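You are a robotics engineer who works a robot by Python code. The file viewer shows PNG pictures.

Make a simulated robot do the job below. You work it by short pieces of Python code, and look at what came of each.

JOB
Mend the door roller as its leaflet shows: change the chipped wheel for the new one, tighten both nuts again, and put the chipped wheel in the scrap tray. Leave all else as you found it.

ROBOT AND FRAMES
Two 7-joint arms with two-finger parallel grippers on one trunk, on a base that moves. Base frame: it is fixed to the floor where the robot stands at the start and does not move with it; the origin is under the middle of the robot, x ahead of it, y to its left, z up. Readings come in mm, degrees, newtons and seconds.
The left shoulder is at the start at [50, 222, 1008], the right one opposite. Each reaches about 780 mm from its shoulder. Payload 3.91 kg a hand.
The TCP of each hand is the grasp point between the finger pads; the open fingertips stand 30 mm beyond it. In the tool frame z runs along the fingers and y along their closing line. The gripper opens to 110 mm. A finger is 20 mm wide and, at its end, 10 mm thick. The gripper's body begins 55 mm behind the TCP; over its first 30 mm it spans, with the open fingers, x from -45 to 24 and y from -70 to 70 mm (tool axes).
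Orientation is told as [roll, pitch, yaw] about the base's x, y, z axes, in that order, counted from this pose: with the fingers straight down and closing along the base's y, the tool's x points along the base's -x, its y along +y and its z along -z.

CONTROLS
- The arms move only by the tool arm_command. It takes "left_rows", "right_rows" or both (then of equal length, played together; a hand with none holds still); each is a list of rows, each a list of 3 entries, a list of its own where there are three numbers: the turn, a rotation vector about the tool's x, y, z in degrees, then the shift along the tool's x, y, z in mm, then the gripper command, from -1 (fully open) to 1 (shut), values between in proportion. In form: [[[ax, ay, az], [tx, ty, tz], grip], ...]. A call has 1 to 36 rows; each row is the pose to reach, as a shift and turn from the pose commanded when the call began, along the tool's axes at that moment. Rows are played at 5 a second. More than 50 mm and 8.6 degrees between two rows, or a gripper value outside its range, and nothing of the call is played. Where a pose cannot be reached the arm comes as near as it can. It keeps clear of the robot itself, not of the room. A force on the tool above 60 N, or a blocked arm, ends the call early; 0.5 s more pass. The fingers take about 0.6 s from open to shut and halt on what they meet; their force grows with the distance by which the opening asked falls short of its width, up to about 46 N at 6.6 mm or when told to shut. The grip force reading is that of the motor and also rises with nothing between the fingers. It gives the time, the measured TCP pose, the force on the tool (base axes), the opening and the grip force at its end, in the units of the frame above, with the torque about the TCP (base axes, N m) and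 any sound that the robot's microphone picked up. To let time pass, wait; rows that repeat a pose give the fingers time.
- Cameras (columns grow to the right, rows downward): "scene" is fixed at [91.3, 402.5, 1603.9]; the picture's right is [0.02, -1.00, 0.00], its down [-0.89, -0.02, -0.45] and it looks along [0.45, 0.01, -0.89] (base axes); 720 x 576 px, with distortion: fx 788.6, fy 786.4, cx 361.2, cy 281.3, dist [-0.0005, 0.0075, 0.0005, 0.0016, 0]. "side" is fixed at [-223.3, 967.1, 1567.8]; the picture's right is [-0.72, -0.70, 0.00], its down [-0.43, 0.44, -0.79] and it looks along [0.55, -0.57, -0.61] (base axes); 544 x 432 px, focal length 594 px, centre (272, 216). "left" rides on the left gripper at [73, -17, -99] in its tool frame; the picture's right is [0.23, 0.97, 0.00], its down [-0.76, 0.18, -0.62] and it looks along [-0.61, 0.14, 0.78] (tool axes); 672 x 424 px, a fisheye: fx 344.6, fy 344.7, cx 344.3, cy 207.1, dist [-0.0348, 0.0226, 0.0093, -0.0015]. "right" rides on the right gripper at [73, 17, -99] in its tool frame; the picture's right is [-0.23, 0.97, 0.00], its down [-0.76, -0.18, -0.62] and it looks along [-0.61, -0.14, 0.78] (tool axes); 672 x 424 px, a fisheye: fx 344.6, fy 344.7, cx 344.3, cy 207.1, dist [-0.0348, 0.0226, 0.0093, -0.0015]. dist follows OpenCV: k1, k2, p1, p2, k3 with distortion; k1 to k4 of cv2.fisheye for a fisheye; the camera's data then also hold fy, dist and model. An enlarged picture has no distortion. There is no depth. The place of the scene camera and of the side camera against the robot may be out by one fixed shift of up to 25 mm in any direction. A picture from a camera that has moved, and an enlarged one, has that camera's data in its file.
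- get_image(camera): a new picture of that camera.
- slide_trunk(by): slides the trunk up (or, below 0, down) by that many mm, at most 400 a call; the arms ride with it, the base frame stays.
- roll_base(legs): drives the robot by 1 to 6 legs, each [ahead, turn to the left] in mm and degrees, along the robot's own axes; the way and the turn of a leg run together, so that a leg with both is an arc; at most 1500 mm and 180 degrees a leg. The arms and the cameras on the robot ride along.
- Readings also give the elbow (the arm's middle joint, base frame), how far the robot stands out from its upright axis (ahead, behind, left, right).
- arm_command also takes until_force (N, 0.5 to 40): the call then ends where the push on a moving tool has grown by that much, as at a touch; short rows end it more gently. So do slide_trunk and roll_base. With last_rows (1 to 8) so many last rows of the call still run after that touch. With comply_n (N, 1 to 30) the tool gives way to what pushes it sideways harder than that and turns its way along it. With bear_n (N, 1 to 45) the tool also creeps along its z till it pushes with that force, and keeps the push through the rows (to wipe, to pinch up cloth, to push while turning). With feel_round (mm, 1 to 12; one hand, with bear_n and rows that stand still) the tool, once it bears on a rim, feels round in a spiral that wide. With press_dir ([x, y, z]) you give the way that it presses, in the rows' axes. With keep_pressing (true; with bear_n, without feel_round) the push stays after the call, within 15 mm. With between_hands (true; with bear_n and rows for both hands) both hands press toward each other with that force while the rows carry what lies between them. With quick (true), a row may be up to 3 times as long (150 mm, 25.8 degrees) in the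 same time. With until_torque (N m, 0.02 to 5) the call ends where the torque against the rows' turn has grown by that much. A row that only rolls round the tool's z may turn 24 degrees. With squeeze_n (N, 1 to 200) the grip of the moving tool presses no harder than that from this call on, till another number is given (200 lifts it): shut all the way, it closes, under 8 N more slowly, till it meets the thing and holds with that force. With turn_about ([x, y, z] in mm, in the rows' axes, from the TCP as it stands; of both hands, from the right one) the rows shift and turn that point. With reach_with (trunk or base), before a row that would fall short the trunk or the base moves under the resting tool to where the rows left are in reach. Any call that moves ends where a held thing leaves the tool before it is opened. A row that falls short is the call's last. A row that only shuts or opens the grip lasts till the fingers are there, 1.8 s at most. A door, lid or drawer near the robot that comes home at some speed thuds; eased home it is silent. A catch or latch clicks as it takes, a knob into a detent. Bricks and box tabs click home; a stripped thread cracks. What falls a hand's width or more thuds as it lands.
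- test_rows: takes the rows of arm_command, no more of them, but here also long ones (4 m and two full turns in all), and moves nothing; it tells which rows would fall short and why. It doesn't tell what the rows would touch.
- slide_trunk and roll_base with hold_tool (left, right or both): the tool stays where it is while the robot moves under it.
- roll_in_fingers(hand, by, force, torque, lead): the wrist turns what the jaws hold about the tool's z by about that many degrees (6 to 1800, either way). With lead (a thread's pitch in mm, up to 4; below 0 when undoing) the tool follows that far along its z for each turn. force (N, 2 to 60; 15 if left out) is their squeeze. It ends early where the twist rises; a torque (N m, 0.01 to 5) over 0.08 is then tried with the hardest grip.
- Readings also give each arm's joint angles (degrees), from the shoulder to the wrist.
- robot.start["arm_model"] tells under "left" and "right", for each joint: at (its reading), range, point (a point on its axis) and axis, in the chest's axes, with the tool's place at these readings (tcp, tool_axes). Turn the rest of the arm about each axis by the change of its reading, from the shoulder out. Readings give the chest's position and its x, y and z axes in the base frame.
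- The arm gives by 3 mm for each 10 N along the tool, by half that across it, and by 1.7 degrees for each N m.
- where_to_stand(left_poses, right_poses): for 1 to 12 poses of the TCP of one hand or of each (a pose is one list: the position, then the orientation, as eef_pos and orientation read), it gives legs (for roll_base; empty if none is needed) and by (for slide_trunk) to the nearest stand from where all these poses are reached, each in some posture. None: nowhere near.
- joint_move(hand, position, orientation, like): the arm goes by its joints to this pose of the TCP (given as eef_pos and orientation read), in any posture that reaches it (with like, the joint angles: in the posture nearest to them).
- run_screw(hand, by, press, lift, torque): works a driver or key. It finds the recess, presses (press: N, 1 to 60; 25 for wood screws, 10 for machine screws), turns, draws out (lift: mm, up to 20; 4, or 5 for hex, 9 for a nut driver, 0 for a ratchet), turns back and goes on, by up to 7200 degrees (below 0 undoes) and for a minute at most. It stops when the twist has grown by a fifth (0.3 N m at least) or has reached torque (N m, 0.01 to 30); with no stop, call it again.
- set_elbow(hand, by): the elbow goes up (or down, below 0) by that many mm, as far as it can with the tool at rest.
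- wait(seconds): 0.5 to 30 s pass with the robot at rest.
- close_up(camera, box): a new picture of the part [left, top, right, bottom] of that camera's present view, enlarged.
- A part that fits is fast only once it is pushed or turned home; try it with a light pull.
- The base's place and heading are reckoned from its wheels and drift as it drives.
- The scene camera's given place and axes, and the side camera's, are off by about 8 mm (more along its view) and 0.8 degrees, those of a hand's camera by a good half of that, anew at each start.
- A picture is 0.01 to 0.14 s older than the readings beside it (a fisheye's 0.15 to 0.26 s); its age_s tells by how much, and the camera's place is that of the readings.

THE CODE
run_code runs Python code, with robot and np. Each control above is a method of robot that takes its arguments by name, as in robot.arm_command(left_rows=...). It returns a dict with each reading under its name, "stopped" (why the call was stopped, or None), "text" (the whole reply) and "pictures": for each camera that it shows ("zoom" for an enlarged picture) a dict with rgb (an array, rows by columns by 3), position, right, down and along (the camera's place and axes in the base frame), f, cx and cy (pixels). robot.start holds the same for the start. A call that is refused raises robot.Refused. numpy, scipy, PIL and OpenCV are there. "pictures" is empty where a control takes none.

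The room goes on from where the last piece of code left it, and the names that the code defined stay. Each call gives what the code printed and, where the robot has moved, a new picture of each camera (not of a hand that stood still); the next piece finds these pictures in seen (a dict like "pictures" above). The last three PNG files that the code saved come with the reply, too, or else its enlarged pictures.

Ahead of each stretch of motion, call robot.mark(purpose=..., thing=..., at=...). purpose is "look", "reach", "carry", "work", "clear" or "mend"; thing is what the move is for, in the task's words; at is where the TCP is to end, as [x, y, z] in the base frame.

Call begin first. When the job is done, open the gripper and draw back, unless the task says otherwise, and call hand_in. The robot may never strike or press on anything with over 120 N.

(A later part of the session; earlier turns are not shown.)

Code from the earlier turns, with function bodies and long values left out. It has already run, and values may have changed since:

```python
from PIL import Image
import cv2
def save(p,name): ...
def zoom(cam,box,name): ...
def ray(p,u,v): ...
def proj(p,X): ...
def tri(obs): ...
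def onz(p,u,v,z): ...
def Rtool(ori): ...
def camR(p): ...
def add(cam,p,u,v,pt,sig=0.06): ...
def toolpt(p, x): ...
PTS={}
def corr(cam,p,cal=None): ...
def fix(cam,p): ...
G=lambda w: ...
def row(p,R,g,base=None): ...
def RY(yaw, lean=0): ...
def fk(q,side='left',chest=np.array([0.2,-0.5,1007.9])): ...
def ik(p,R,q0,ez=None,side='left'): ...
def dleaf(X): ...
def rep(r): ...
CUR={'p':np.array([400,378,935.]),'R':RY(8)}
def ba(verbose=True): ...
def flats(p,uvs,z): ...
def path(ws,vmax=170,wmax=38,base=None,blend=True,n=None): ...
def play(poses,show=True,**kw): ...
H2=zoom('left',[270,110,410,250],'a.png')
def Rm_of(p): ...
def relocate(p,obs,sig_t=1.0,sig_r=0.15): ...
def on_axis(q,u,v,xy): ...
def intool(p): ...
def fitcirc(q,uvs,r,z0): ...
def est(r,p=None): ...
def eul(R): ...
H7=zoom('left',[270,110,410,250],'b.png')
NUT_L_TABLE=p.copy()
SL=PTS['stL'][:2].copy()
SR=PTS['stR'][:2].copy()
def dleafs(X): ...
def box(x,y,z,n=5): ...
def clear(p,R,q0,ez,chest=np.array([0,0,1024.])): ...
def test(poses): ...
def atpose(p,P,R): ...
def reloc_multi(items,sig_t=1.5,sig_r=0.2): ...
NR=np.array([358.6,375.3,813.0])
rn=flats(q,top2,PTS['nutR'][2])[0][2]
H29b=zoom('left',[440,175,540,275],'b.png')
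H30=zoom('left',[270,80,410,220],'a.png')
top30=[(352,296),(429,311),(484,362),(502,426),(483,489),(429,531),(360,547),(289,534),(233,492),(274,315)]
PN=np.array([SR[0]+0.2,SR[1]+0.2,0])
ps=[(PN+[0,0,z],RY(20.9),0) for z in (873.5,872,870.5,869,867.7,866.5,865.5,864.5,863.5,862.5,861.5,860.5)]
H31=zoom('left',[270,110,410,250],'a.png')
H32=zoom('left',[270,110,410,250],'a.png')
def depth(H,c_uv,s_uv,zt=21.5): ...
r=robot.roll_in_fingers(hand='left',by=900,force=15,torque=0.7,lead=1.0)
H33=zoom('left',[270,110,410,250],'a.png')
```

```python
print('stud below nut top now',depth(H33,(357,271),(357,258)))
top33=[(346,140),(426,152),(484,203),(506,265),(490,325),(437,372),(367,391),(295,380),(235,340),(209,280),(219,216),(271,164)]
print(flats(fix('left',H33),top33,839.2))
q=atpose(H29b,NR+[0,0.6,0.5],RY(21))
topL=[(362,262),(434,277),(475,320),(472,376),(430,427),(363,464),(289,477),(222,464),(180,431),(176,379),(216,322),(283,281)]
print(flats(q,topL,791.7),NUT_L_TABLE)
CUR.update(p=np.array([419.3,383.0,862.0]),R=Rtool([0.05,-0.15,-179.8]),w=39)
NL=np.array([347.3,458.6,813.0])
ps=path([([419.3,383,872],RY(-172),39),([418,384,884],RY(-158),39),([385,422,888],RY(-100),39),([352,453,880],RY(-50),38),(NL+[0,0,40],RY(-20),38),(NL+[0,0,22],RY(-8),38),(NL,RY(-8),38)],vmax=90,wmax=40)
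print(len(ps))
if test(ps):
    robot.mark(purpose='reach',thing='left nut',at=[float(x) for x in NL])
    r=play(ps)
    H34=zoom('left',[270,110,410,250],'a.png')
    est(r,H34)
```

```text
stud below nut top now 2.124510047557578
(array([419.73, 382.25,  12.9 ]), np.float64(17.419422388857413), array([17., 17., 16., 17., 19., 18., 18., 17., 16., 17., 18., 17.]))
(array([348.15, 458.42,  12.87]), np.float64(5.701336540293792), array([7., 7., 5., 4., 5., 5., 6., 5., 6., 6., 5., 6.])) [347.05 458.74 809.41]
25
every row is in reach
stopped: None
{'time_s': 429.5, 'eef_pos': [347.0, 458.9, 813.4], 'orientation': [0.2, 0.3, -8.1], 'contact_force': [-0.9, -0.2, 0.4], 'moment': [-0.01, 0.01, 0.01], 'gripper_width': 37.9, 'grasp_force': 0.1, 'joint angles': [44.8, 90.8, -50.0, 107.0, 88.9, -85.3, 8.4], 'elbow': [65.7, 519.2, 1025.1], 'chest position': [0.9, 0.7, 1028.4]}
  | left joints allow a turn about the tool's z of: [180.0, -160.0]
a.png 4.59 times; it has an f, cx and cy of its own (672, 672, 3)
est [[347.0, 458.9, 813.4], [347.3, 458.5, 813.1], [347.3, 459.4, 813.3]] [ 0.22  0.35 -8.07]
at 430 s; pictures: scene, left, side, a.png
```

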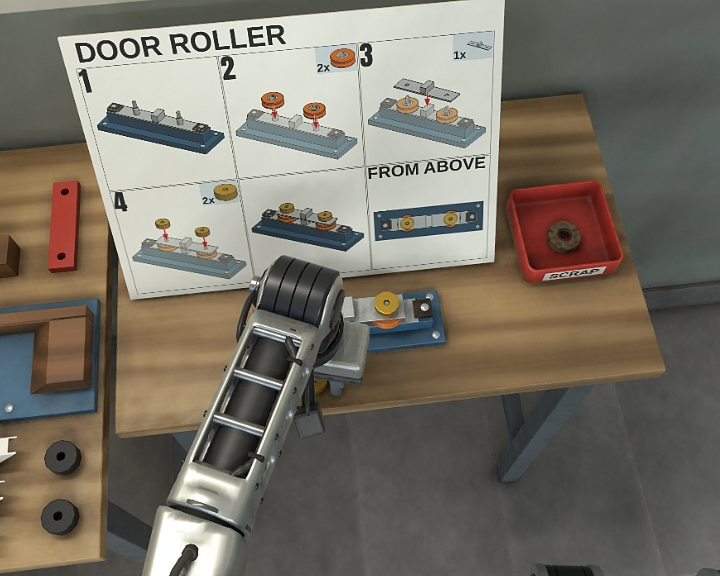

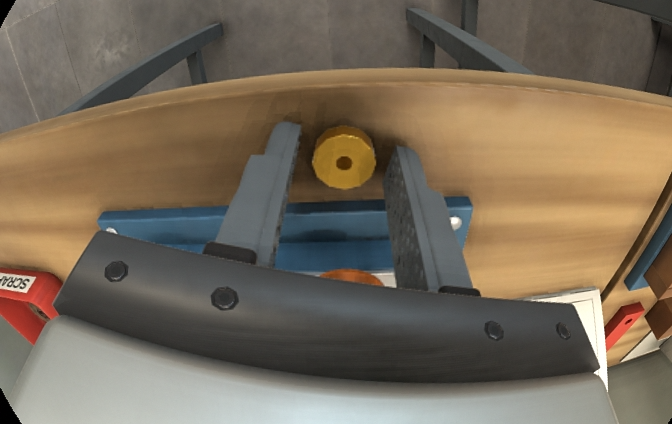

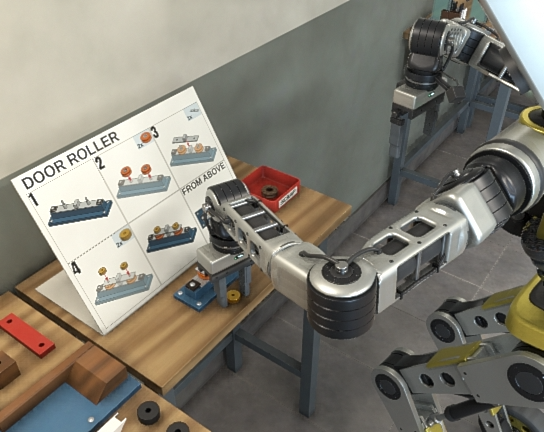

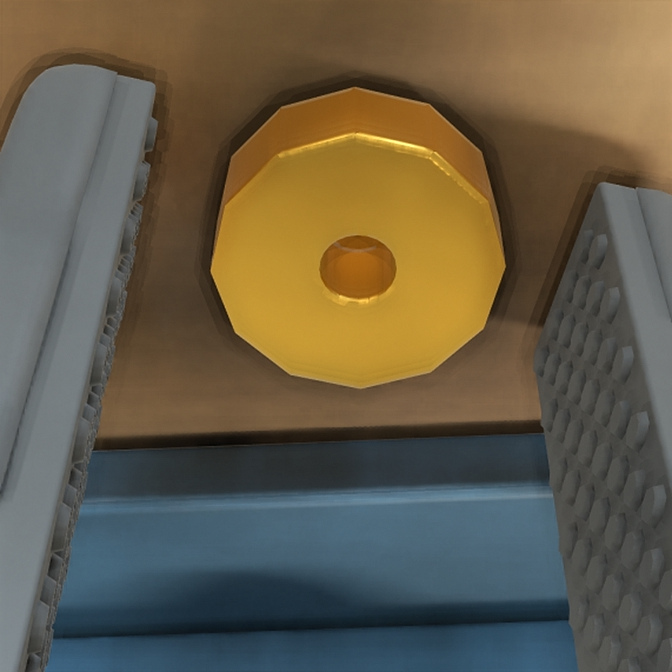

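```python
top34=[(356,132),(434,149),(489,202),(506,267),(486,330),(430,373),(360,388),(290,374),(233,331),(211,269),(224,204),(277,153)]
c,e=fitcirc(intool(H34),top34,rn,21); print(c,e)
CUR.update(R=Rtool([0.15,0.25,-8.05]))
d=np.clip(c-[0.1,0,21.3],-1.5,1.5)
p=CUR['p']+CUR['R']@d
r=play([(p,RY(-8.3),0)]*5,squeeze_n=20,show=False); print(r['left_gripper_width'],r['left_grasp_force'])
assert 23<r['left_gripper_width']<27
robot.mark(purpose='carry',thing='left nut',at=[float(SL[0]),float(SL[1]),865])
ps=path([(p+[0,0,35],RY(-8.3),0),([357,460,875],RY(-8.3),0),([389,463,884],RY(-8.3),0),([*SL,882],RY(-8.3),0),([*SL,875],RY(-8.3),0)],vmax=100)
r=play(ps)
H35=zoom('left',[270,80,410,220],'a.png')
H35b=zoom('left',[370,40,510,180],'b.png')
H35c=zoom('left',[90,60,240,210],'c.png')
est(r,H35)
```

```text
[ 0.02  0.15 23.47] 0.18428461266146634
24.5 17.8
stopped: None
{'time_s': 432.8, 'eef_pos': [407.6, 465.9, 875.9], 'orientation': [-0.1, 0.0, -8.4], 'contact_force': [-0.1, -0.9, -0.5], 'moment': [-0.03, 0.02, 0.0], 'gripper_width': 24.4, 'grasp_force': 17.4, 'joint angles': [55.2, 75.5, -41.7, 92.5, 82.3, -104.5, 4.0], 'elbow': [129.6, 508.6, 997.9], 'chest position': [-1.0, 0.1, 1032.9]}
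  | left joints allow a turn about the tool's z of: [170.0, -170.0]
a.png 4.49 times; it has an f, cx and cy of its own (672, 672, 3)
b.png 3.85 times; it has an f, cx and cy of its own (672, 672, 3)
c.png 2.81 times; it has an f, cx and cy of its own (672, 672, 3)
est [[407.6, 465.9, 875.9], [408.0, 465.9, 874.6], [406.6, 465.6, 875.0]] [-0.13 -0.06 -8.4 ]
at 433 s; pictures: scene, left, side, a.png, b.png, c.png
```

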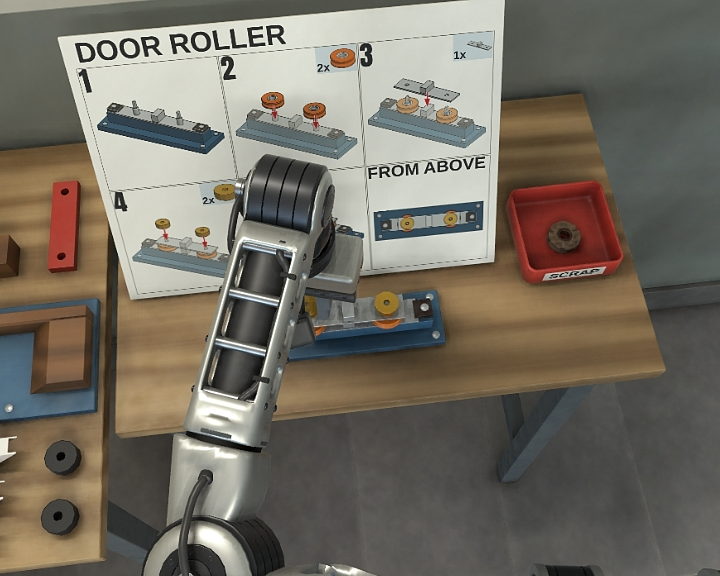

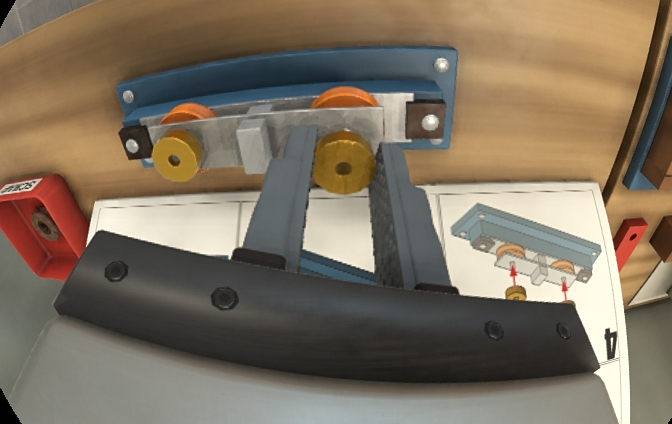

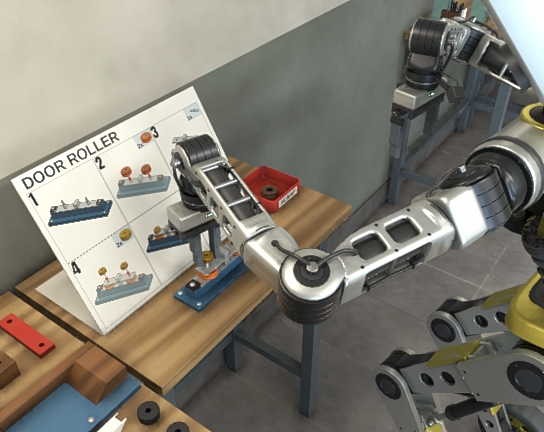

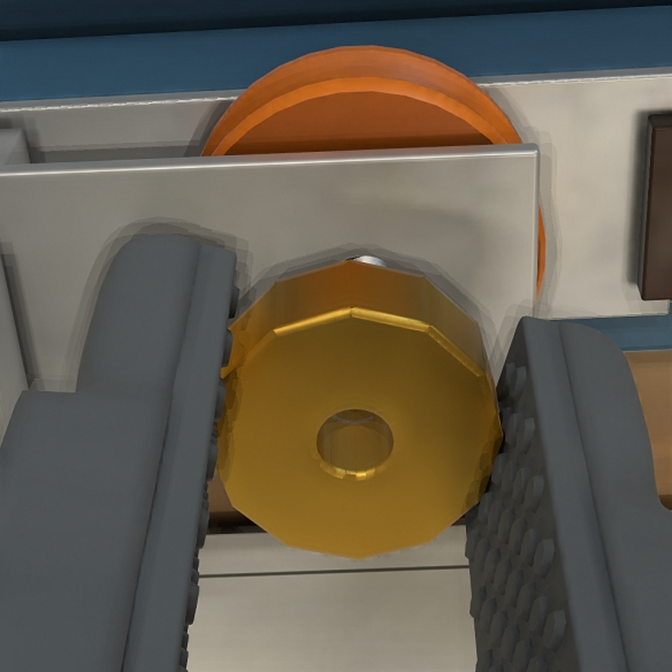

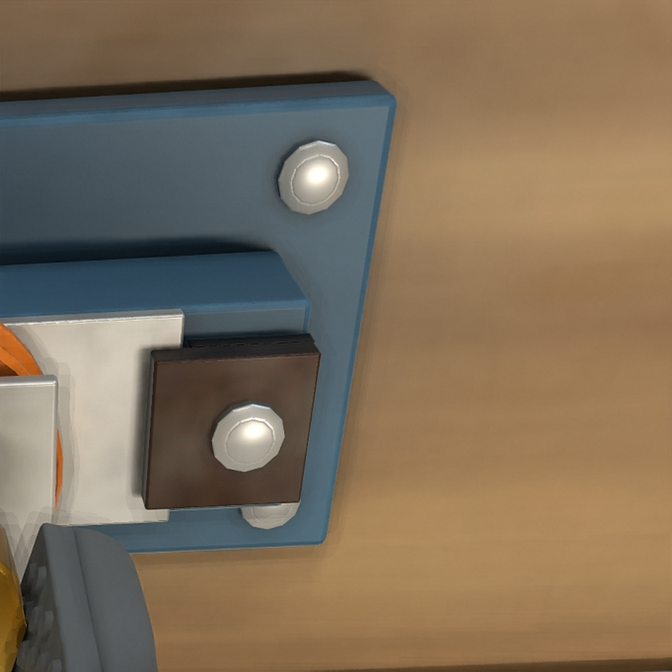

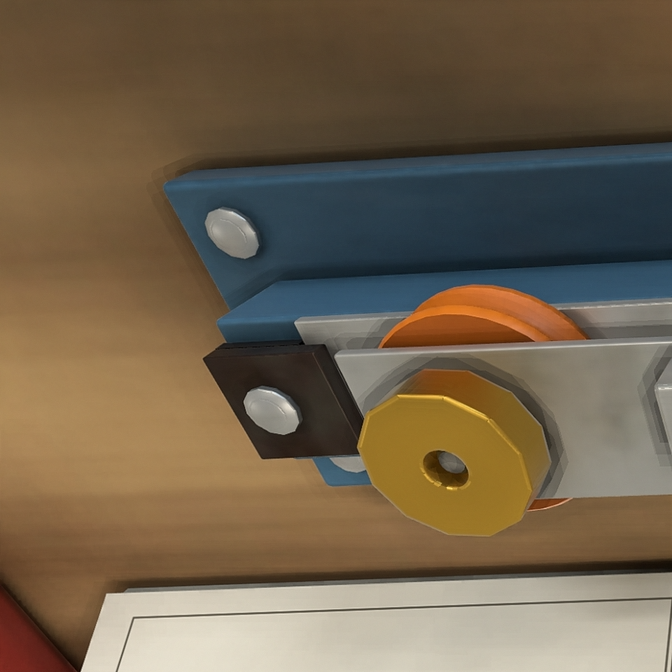

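```python
Pt,Rt=reloc_multi([(H35b,[('clL',248,437),('rivNL',313,177),('blpNL',183,313),('blpFL',168,521)]),(H35c,[('clR',273,410),('rivNR',232,233),('blpNR',295,321),('nutR',445,469)])])
top35=[(353,308),(431,324),(485,375),(503,438),(483,501),(428,543),(358,559),(288,546),(232,503),(274,328)]
c,e=fitcirc(intool(H35),top35,rn,21); print(c,e)
for z in (19.5,20.5,21.5):
    cc=onz(intool(H35),355,443,z); bot=Pt+Rt@(cc+[0,0,13.2]); print(cc,'offset',PTS['stL']-bot)
print(fitcirc(intool(H30),top30,rn,21)[0],onz(intool(H30),356,430,21.2))
```

```text
reloc cost 5.3 tool [407.26 464.38 875.8 ] [-0.13 -0.1  -8.41]
[-0.54  0.05 20.13] 0.168100807686681
[-0.34 -0.03 19.5 ] offset [-0.01  1.23 -6.5 ]
[-0.96  0.11 20.5 ] offset [-0.64  1.18 -5.5 ]
[-1.58  0.25 21.5 ] offset [-1.28  1.14 -4.5 ]
[ 0.02 -0.09 21.2 ] [-0.07 -0.01 21.2 ]
at 433 s; pictures: none, as the robot has not moved
```

```python
PN=np.array([SL[0]-0.3,SL[1]+1.0,0])
ps=[(PN+[0,0,z],RY(-8.3),0) for z in (873.5,871.5,869.5,868,866.5,865.2,864,863,862,861,860,859)]
r=play(ps,until_force=3)
H36=zoom('left',[270,110,410,250],'a.png')
H36b=zoom('left',[370,40,510,180],'b.png')
H36c=zoom('left',[80,70,230,220],'c.png')
p,R=est(r,H36)
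```

```text
stopped: stopped in row 10 (left hand): the force on the tool changed by as much as was asked; the commanded pose now lies on the row's line, as far along as the tool got
{'time_s': 435.4, 'eef_pos': [407.1, 466.6, 864.0], 'orientation': [-0.1, 0.0, -8.4], 'contact_force': [-0.1, -0.6, 0.4], 'moment': [0.02, 0.03, -0.01], 'gripper_width': 24.4, 'grasp_force': 17.4, 'joint angles': [53.5, 76.0, -42.0, 92.8, 82.3, -102.5, 3.9], 'elbow': [130.0, 506.5, 994.5], 'chest position': [-1.1, 0.1, 1032.8]}
  | left joints allow a turn about the tool's z of: [170.0, -170.0]
  | stopped in row 10 (left hand): the force on the tool changed by as much as was asked; the commanded pose now lies on the row's line, as far along as the tool got
a.png 4.59 times; it has an f, cx and cy of its own (672, 672, 3)
b.png 3.85 times; it has an f, cx and cy of its own (672, 672, 3)
c.png 2.74 times; it has an f, cx and cy of its own (672, 672, 3)
est [[407.1, 466.6, 864.0], [406.9, 465.9, 863.8], [405.6, 466.2, 864.2]] [-0.14 -0.05 -8.45]
at 435 s; pictures: scene, left, side, a.png, b.png, c.png
```

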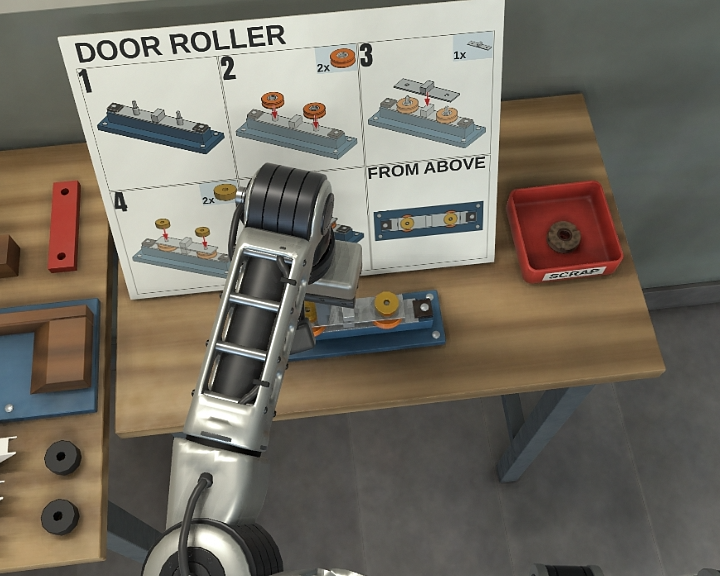

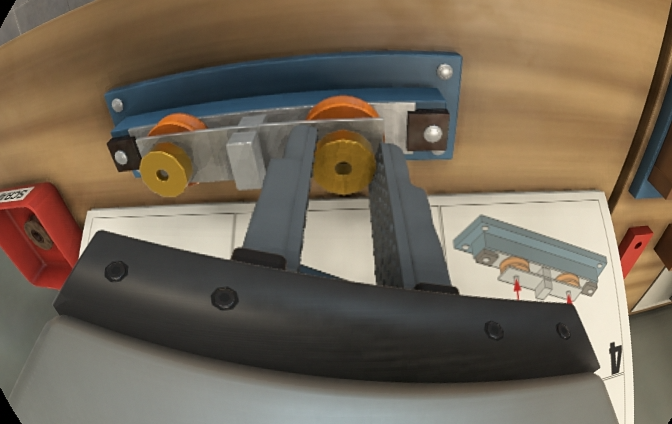

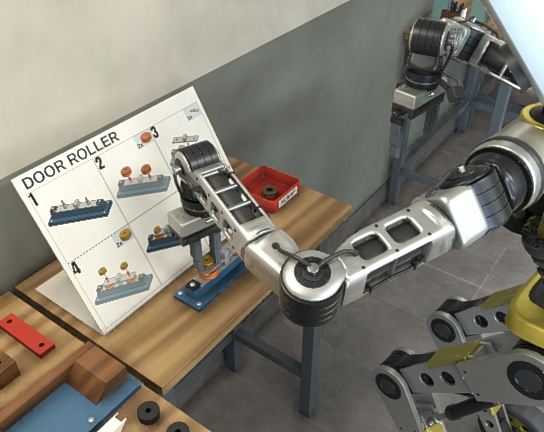

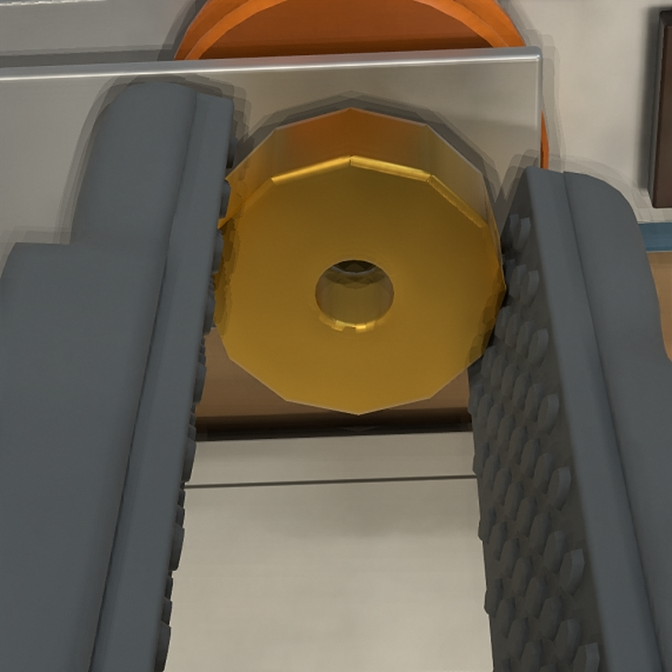

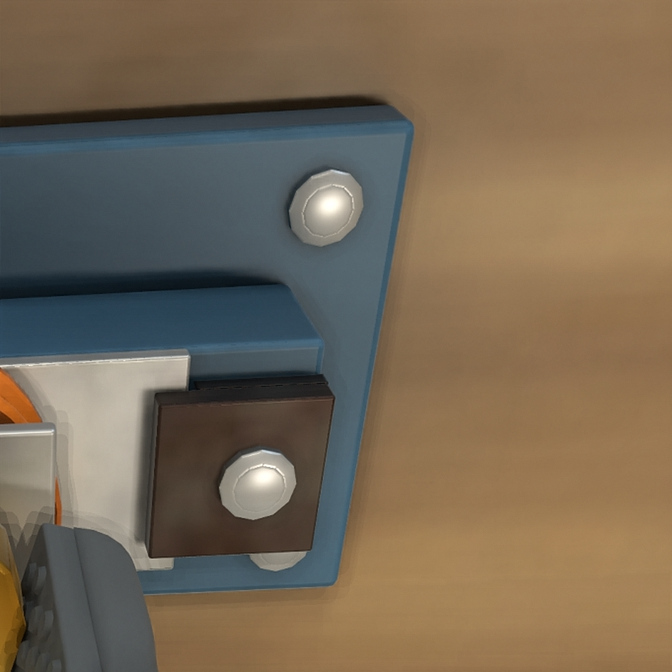

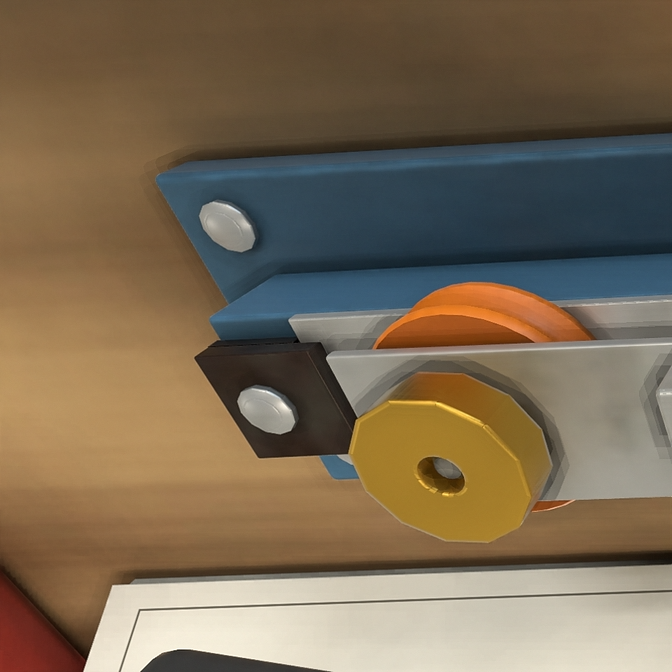

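```python
CUR.update(p=np.array([PN[0],PN[1],864.0]),R=RY(-8.3))
robot.mark(purpose='work',thing='left nut',at=[float(SL[0]),float(SL[1]),859.5])
r=play([(PN+[0.2,0,863.6],RY(-8.3),0),(PN+[0.3,0,863.3],RY(-8.3),0)],squeeze_n=200,show=False); print(r['left_contact_force'],r['left_grasp_force'])
r=robot.roll_in_fingers(hand='left',by=1800,force=15,torque=0.7,lead=1.0)
rep(r)
H37=zoom('left',[270,110,410,250],'a.png')
est(r,H37)
```

```text
[-2.3, -2.9, 2.0] 43.7
stopped: None
{'time_s': 503.0, 'eef_pos': [407.2, 465.9, 860.7], 'orientation': [-0.1, -0.7, -158.7], 'contact_force': [-0.2, -0.4, 0.2], 'moment': [0.0, -0.02, -0.02], 'gripper_width': 38.9, 'grasp_force': 0.0, 'joint angles': [44.2, 71.7, -29.0, 92.1, 77.3, -107.4, -147.4], 'elbow': [132.4, 502.5, 970.6], 'chest position': [-1.1, 0.1, 1032.9]}
  | fingers rolled: 1230.0
  | strokes: 8
a.png 4.59 times; it has an f, cx and cy of its own (672, 672, 3)
est [[407.2, 465.9, 860.7], [408.4, 466.1, 860.0], [406.3, 466.4, 860.0]] [  -0.12   -0.69 -158.73]
at 503 s; pictures: scene, left, side, a.png
```

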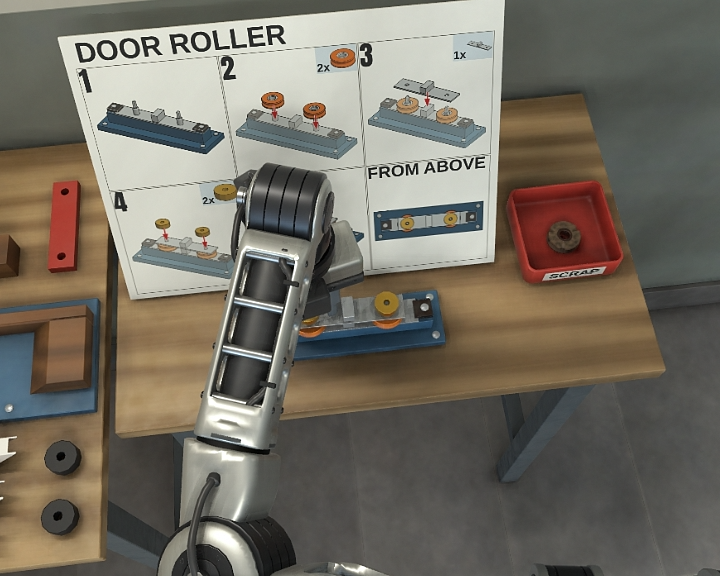

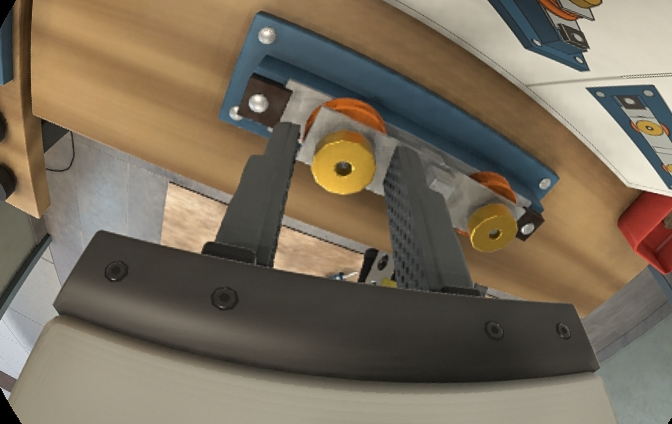

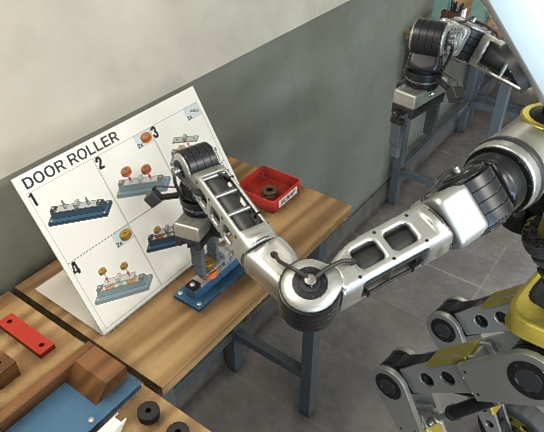

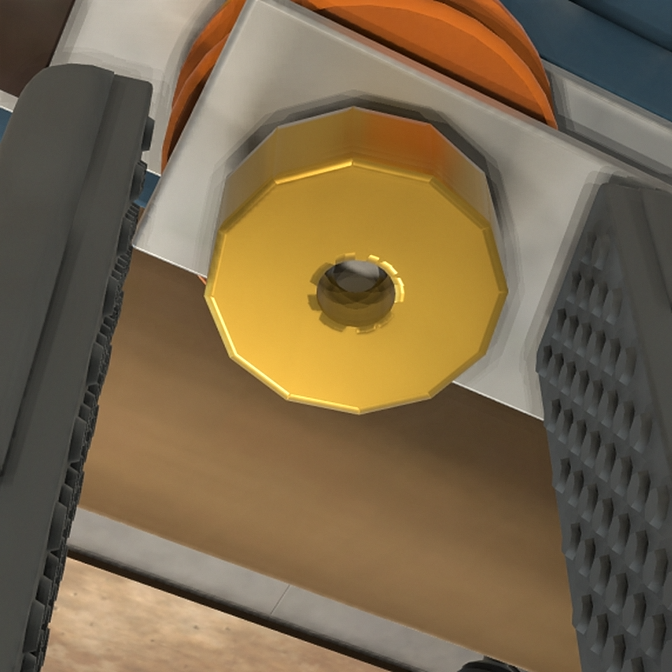

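```python
print(depth(H37,(356,294),(356,273),19.5))
r=robot.roll_in_fingers(hand='left',by=900,force=15,torque=0.7,lead=1.0)
rep(r)
H38=zoom('left',[270,110,410,250],'a.png')
H38b=zoom('left',[440,170,560,290],'b.png')
est(r,H38)
```

```text
3.361398948050663
stopped: None
{'time_s': 573.4, 'eef_pos': [408.0, 466.0, 858.8], 'orientation': [-0.5, 0.3, -47.3], 'contact_force': [-0.3, -0.4, 0.8], 'moment': [0.02, 0.01, -0.01], 'gripper_width': 38.2, 'grasp_force': 0.1, 'joint angles': [39.1, 68.2, -20.5, 92.2, 73.1, -111.0, -36.9], 'elbow': [140.8, 493.8, 954.7], 'chest position': [-1.1, 0.1, 1032.9]}
  | fingers rolled: 610.0
  | strokes: 9
a.png 4.59 times; it has an f, cx and cy of its own (672, 672, 3)
b.png 4.20 times; it has an f, cx and cy of its own (672, 672, 3)
est [[408.0, 466.0, 858.8], [408.5, 465.6, 858.5], [406.4, 466.5, 858.9]] [ -0.5    0.29 -47.22]
at 573 s; pictures: scene, left, side, a.png, b.png
```

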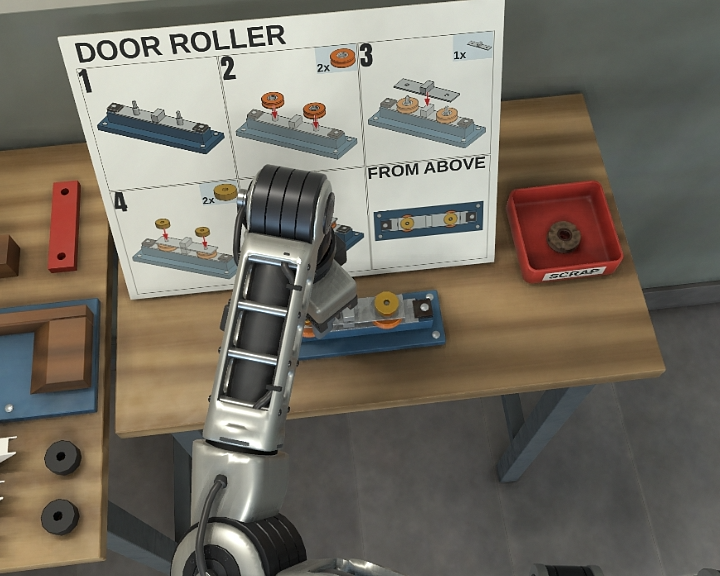

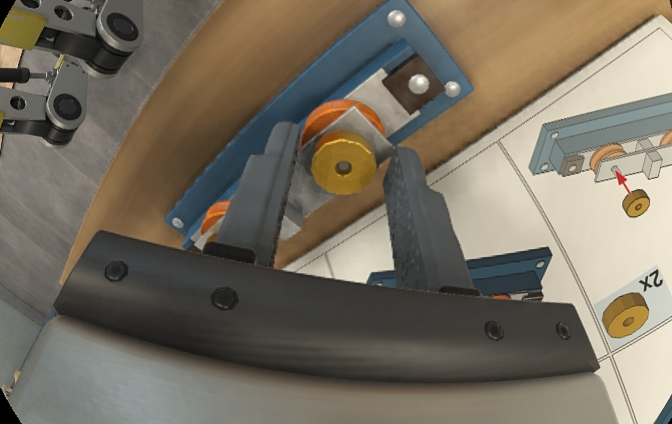

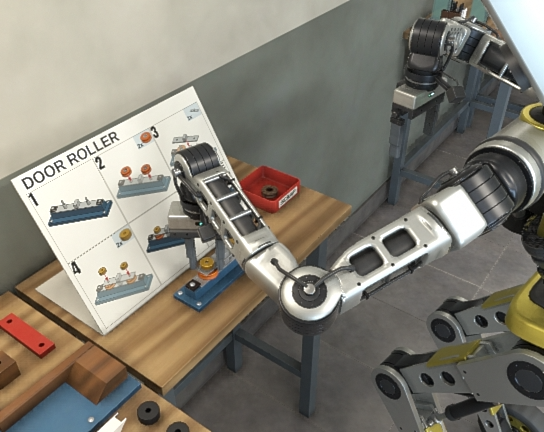

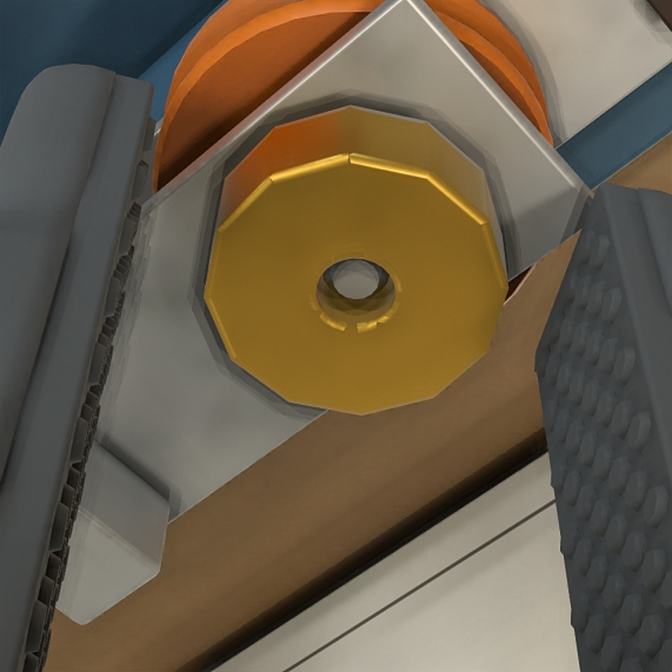

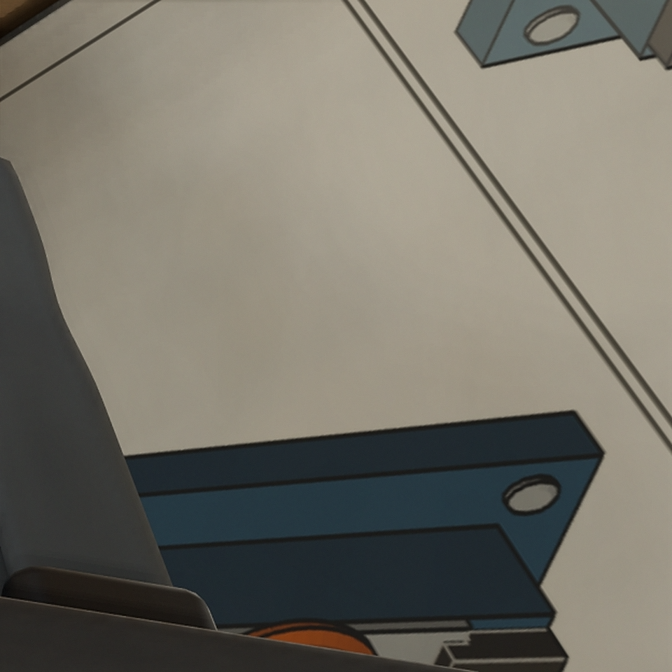

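```python
top38=[(350,153),(429,170),(487,223),(509,291),(491,354),(435,399),(361,415),(288,402),(229,359),(204,297),(217,228),(271,176)]
print('depth',depth(H38,(356,293),(356,278),19.5),flats(fix('left',H38),top38,839.2)[1],fitcirc(intool(H38),top38,rn,20))
p=np.array([407.6,466.0,858.8]); CUR.update(p=p.copy(),R=Rtool([-0.35,0.2,-47.25]),w=38)
robot.mark(purpose='work',thing='left nut',at=[407.6,466,859.3])
p=p+[0,0,0.6]
r=play([(p,RY(-47.25),0)]*4,squeeze_n=200)
r=play([(p,RY(-47.25-2*i),0) for i in range(1,9)]+[(p,RY(-63.25),0)]*2,until_torque=0.55)
H39=zoom('left',[270,110,410,250],'a.png')
```

```text
depth 2.3887799550679034 28.084297821884732 (array([ 0.6 , -0.16, 18.4 ]), np.float64(0.2983938995060029))
stopped: None
{'time_s': 574.3, 'eef_pos': [407.9, 465.9, 858.8], 'orientation': [-0.2, 0.1, -47.1], 'contact_force': [0.4, -0.1, -0.7], 'moment': [-0.03, 0.07, -0.01], 'gripper_width': 24.1, 'grasp_force': 46.1, 'joint angles': [38.6, 68.5, -20.2, 92.6, 73.3, -110.5, -36.8], 'elbow': [137.8, 498.4, 953.3], 'chest position': [-1.0, 0.1, 1032.9]}
  | left joints allow a turn about the tool's z of: [130.0, -210.0]
stopped: None
{'time_s': 577.6, 'eef_pos': [408.2, 465.1, 859.5], 'orientation': [-0.2, -0.1, -62.4], 'contact_force': [-1.0, -0.9, -0.1], 'moment': [0.01, -0.02, 0.3], 'gripper_width': 24.8, 'grasp_force': 46.4, 'joint angles': [45.3, 72.7, -30.9, 92.5, 78.4, -106.0, -50.7], 'elbow': [131.5, 503.9, 973.2], 'chest position': [-1.5, 0.0, 1031.1]}
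  | left joints allow a turn about the tool's z of: [120.0, -220.0]
a.png 4.59 times; it has an f, cx and cy of its own (672, 672, 3)
at 578 s; pictures: scene, left, side, a.png
```

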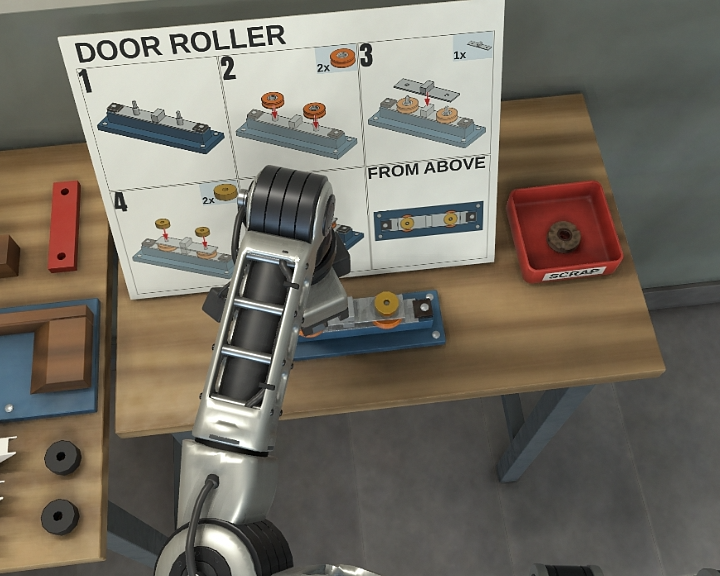

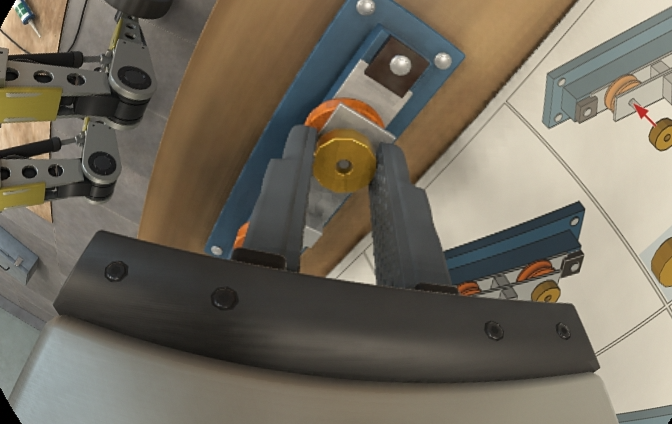

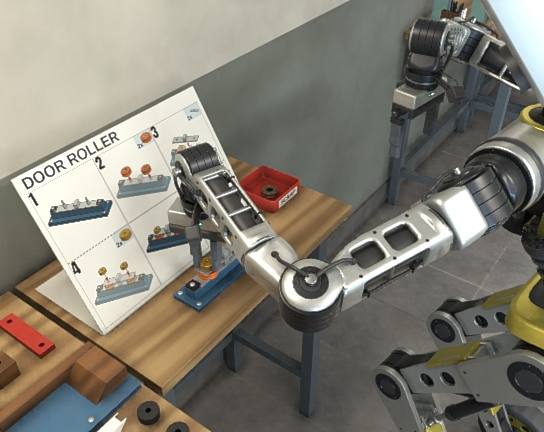

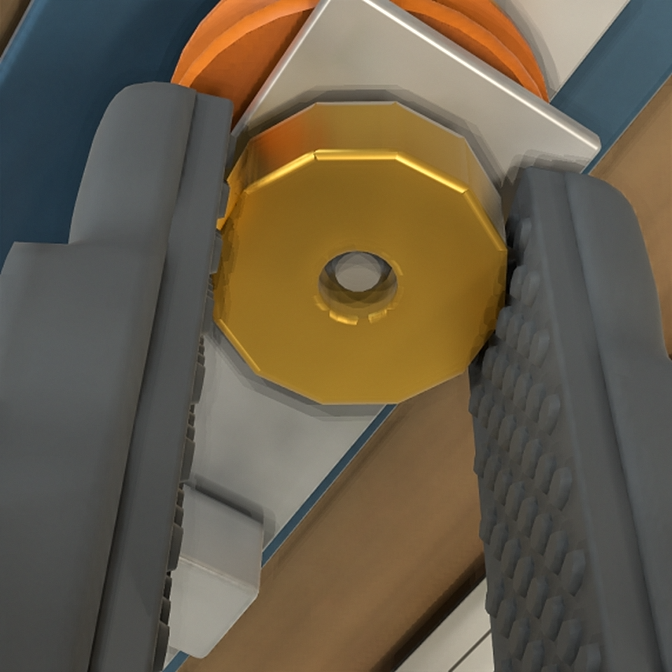

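```python
crops=[]
for H,(u,v) in [(H2,(368,289)),(H33,(357,271)),(H7,(347,297)),(H38,(356,293))]:
    c=H['rgb'][v-55:v+55,u-55:u+55]; c=cv2.resize(c,None,fx=4,fy=4,interpolation=cv2.INTER_CUBIC)
    c=np.clip(c.astype(float)*1.4,0,255).astype(np.uint8)
    for y in range(0,440,40): c[y,:20]=255
    crops.append(c)
Image.fromarray(np.vstack([np.hstack(crops[:2]),np.hstack(crops[2:])])).save('a.png')
```

```text
at 578 s; pictures: a.png
```

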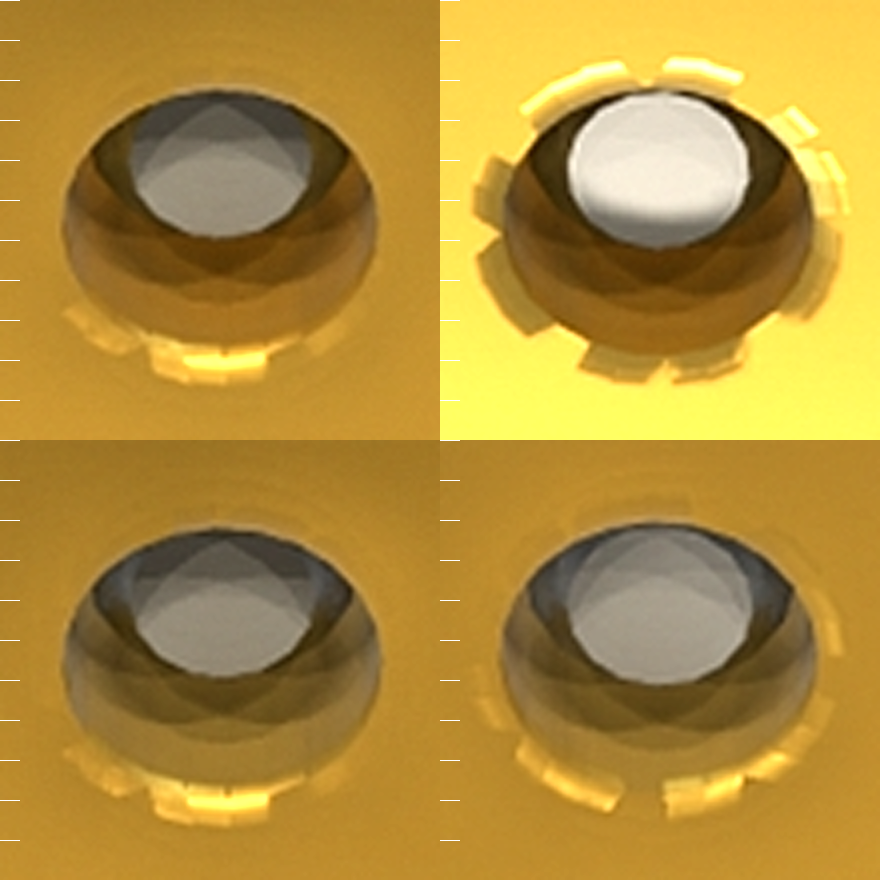

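```python
p=CUR['p'].copy(); y0=-63.0
ps=[(p,RY(y0),38),(p,RY(y0),38),(p+[0,0,6],RY(y0),38),(p+[0,0,20],RY(y0+2),38)]
b={'p':p+[0,0,20],'R':RY(y0+2),'w':38}
ps+=path([([398,455,905],RY(-50),60),([345,380,945],RY(-20),110),([320,330,955],RY(0),110)],vmax=140,base=b)[1:]
if test(ps):
    robot.mark(purpose='clear',thing='left nut',at=[320,330,955])
    r=play(ps)
    zoom('left',[290,90,560,260],'a.png')
    zoom('side',[160,215,280,315],'b.png')
    zoom('scene',[470,140,650,290],'c.png')
```

```text
every row is in reach
stopped: None
{'time_s': 580.9, 'eef_pos': [322.0, 330.7, 957.0], 'orientation': [-0.1, 0.4, 0.3], 'contact_force': [0.4, 0.0, -0.4], 'moment': [-0.01, 0.02, 0.02], 'gripper_width': 109.9, 'grasp_force': 0.1, 'joint angles': [71.0, 76.3, -44.1, 123.0, 102.1, -115.4, 47.9], 'elbow': [134.6, 510.9, 1022.6], 'chest position': [0.9, 0.2, 1032.9]}
  | left joints allow a turn about the tool's z of: [220.0, -120.0]
a.png 2.08 times; it has an f, cx and cy of its own (672, 672, 3)
b.png 4.32 times; it has an f, cx and cy of its own (432, 544, 3)
c.png 3.85 times; it has an f, cx and cy of its own (579, 720, 3)
at 581 s; pictures: scene, left, side, a.png, b.png, c.png
```

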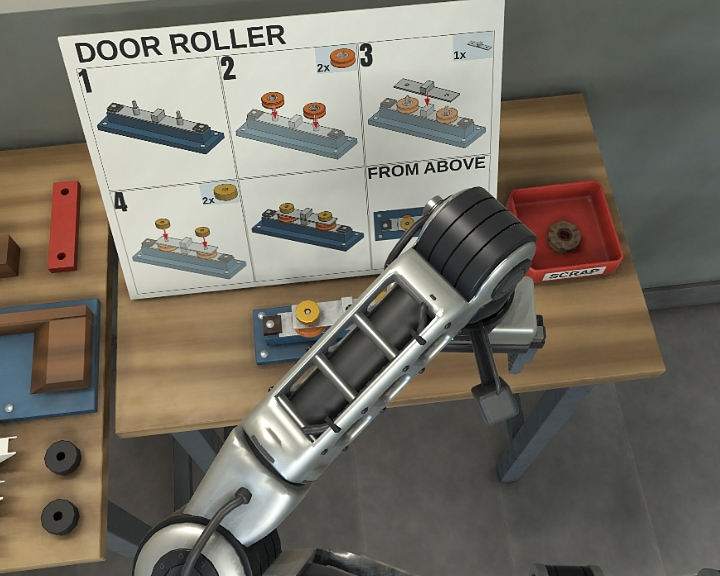

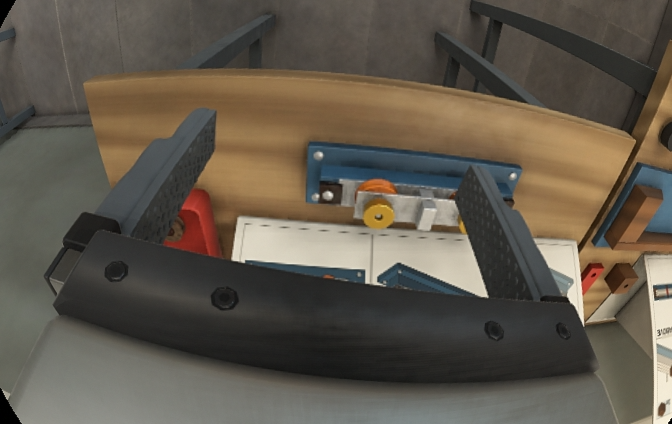

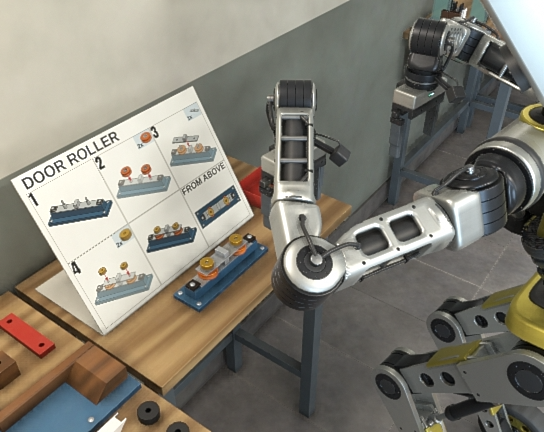

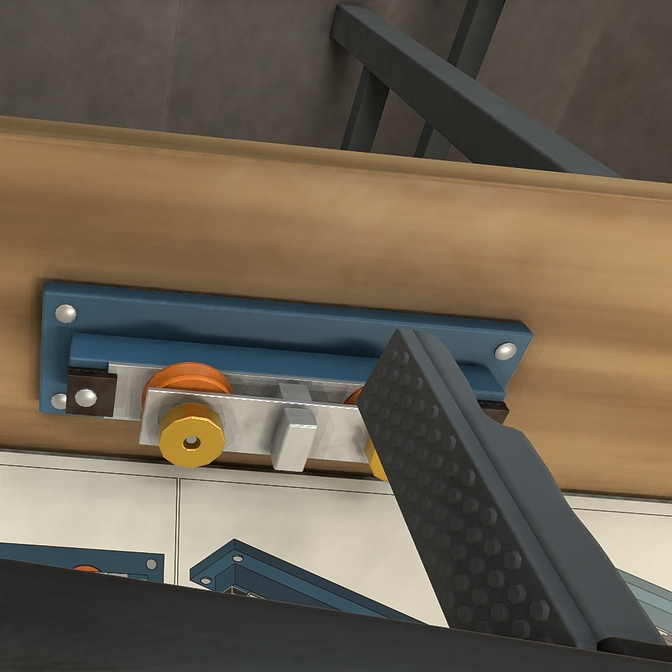

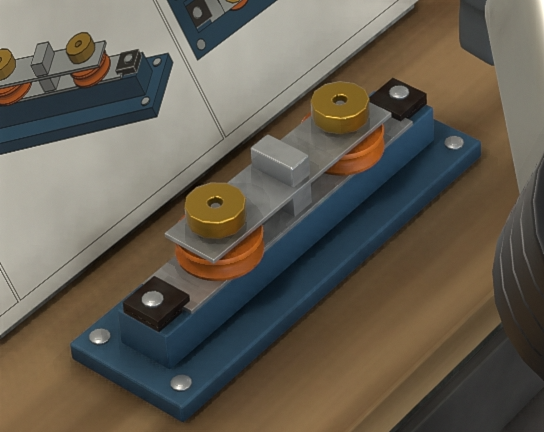

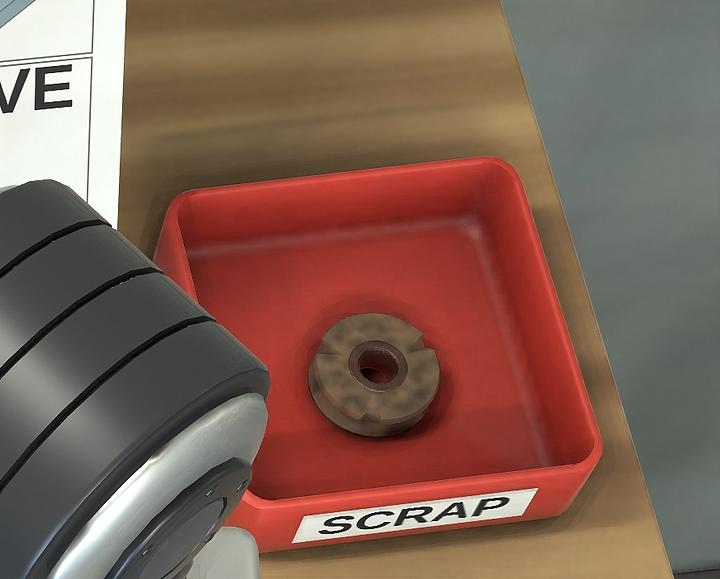

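Request:
hand_in()

```text
Handed in.
```

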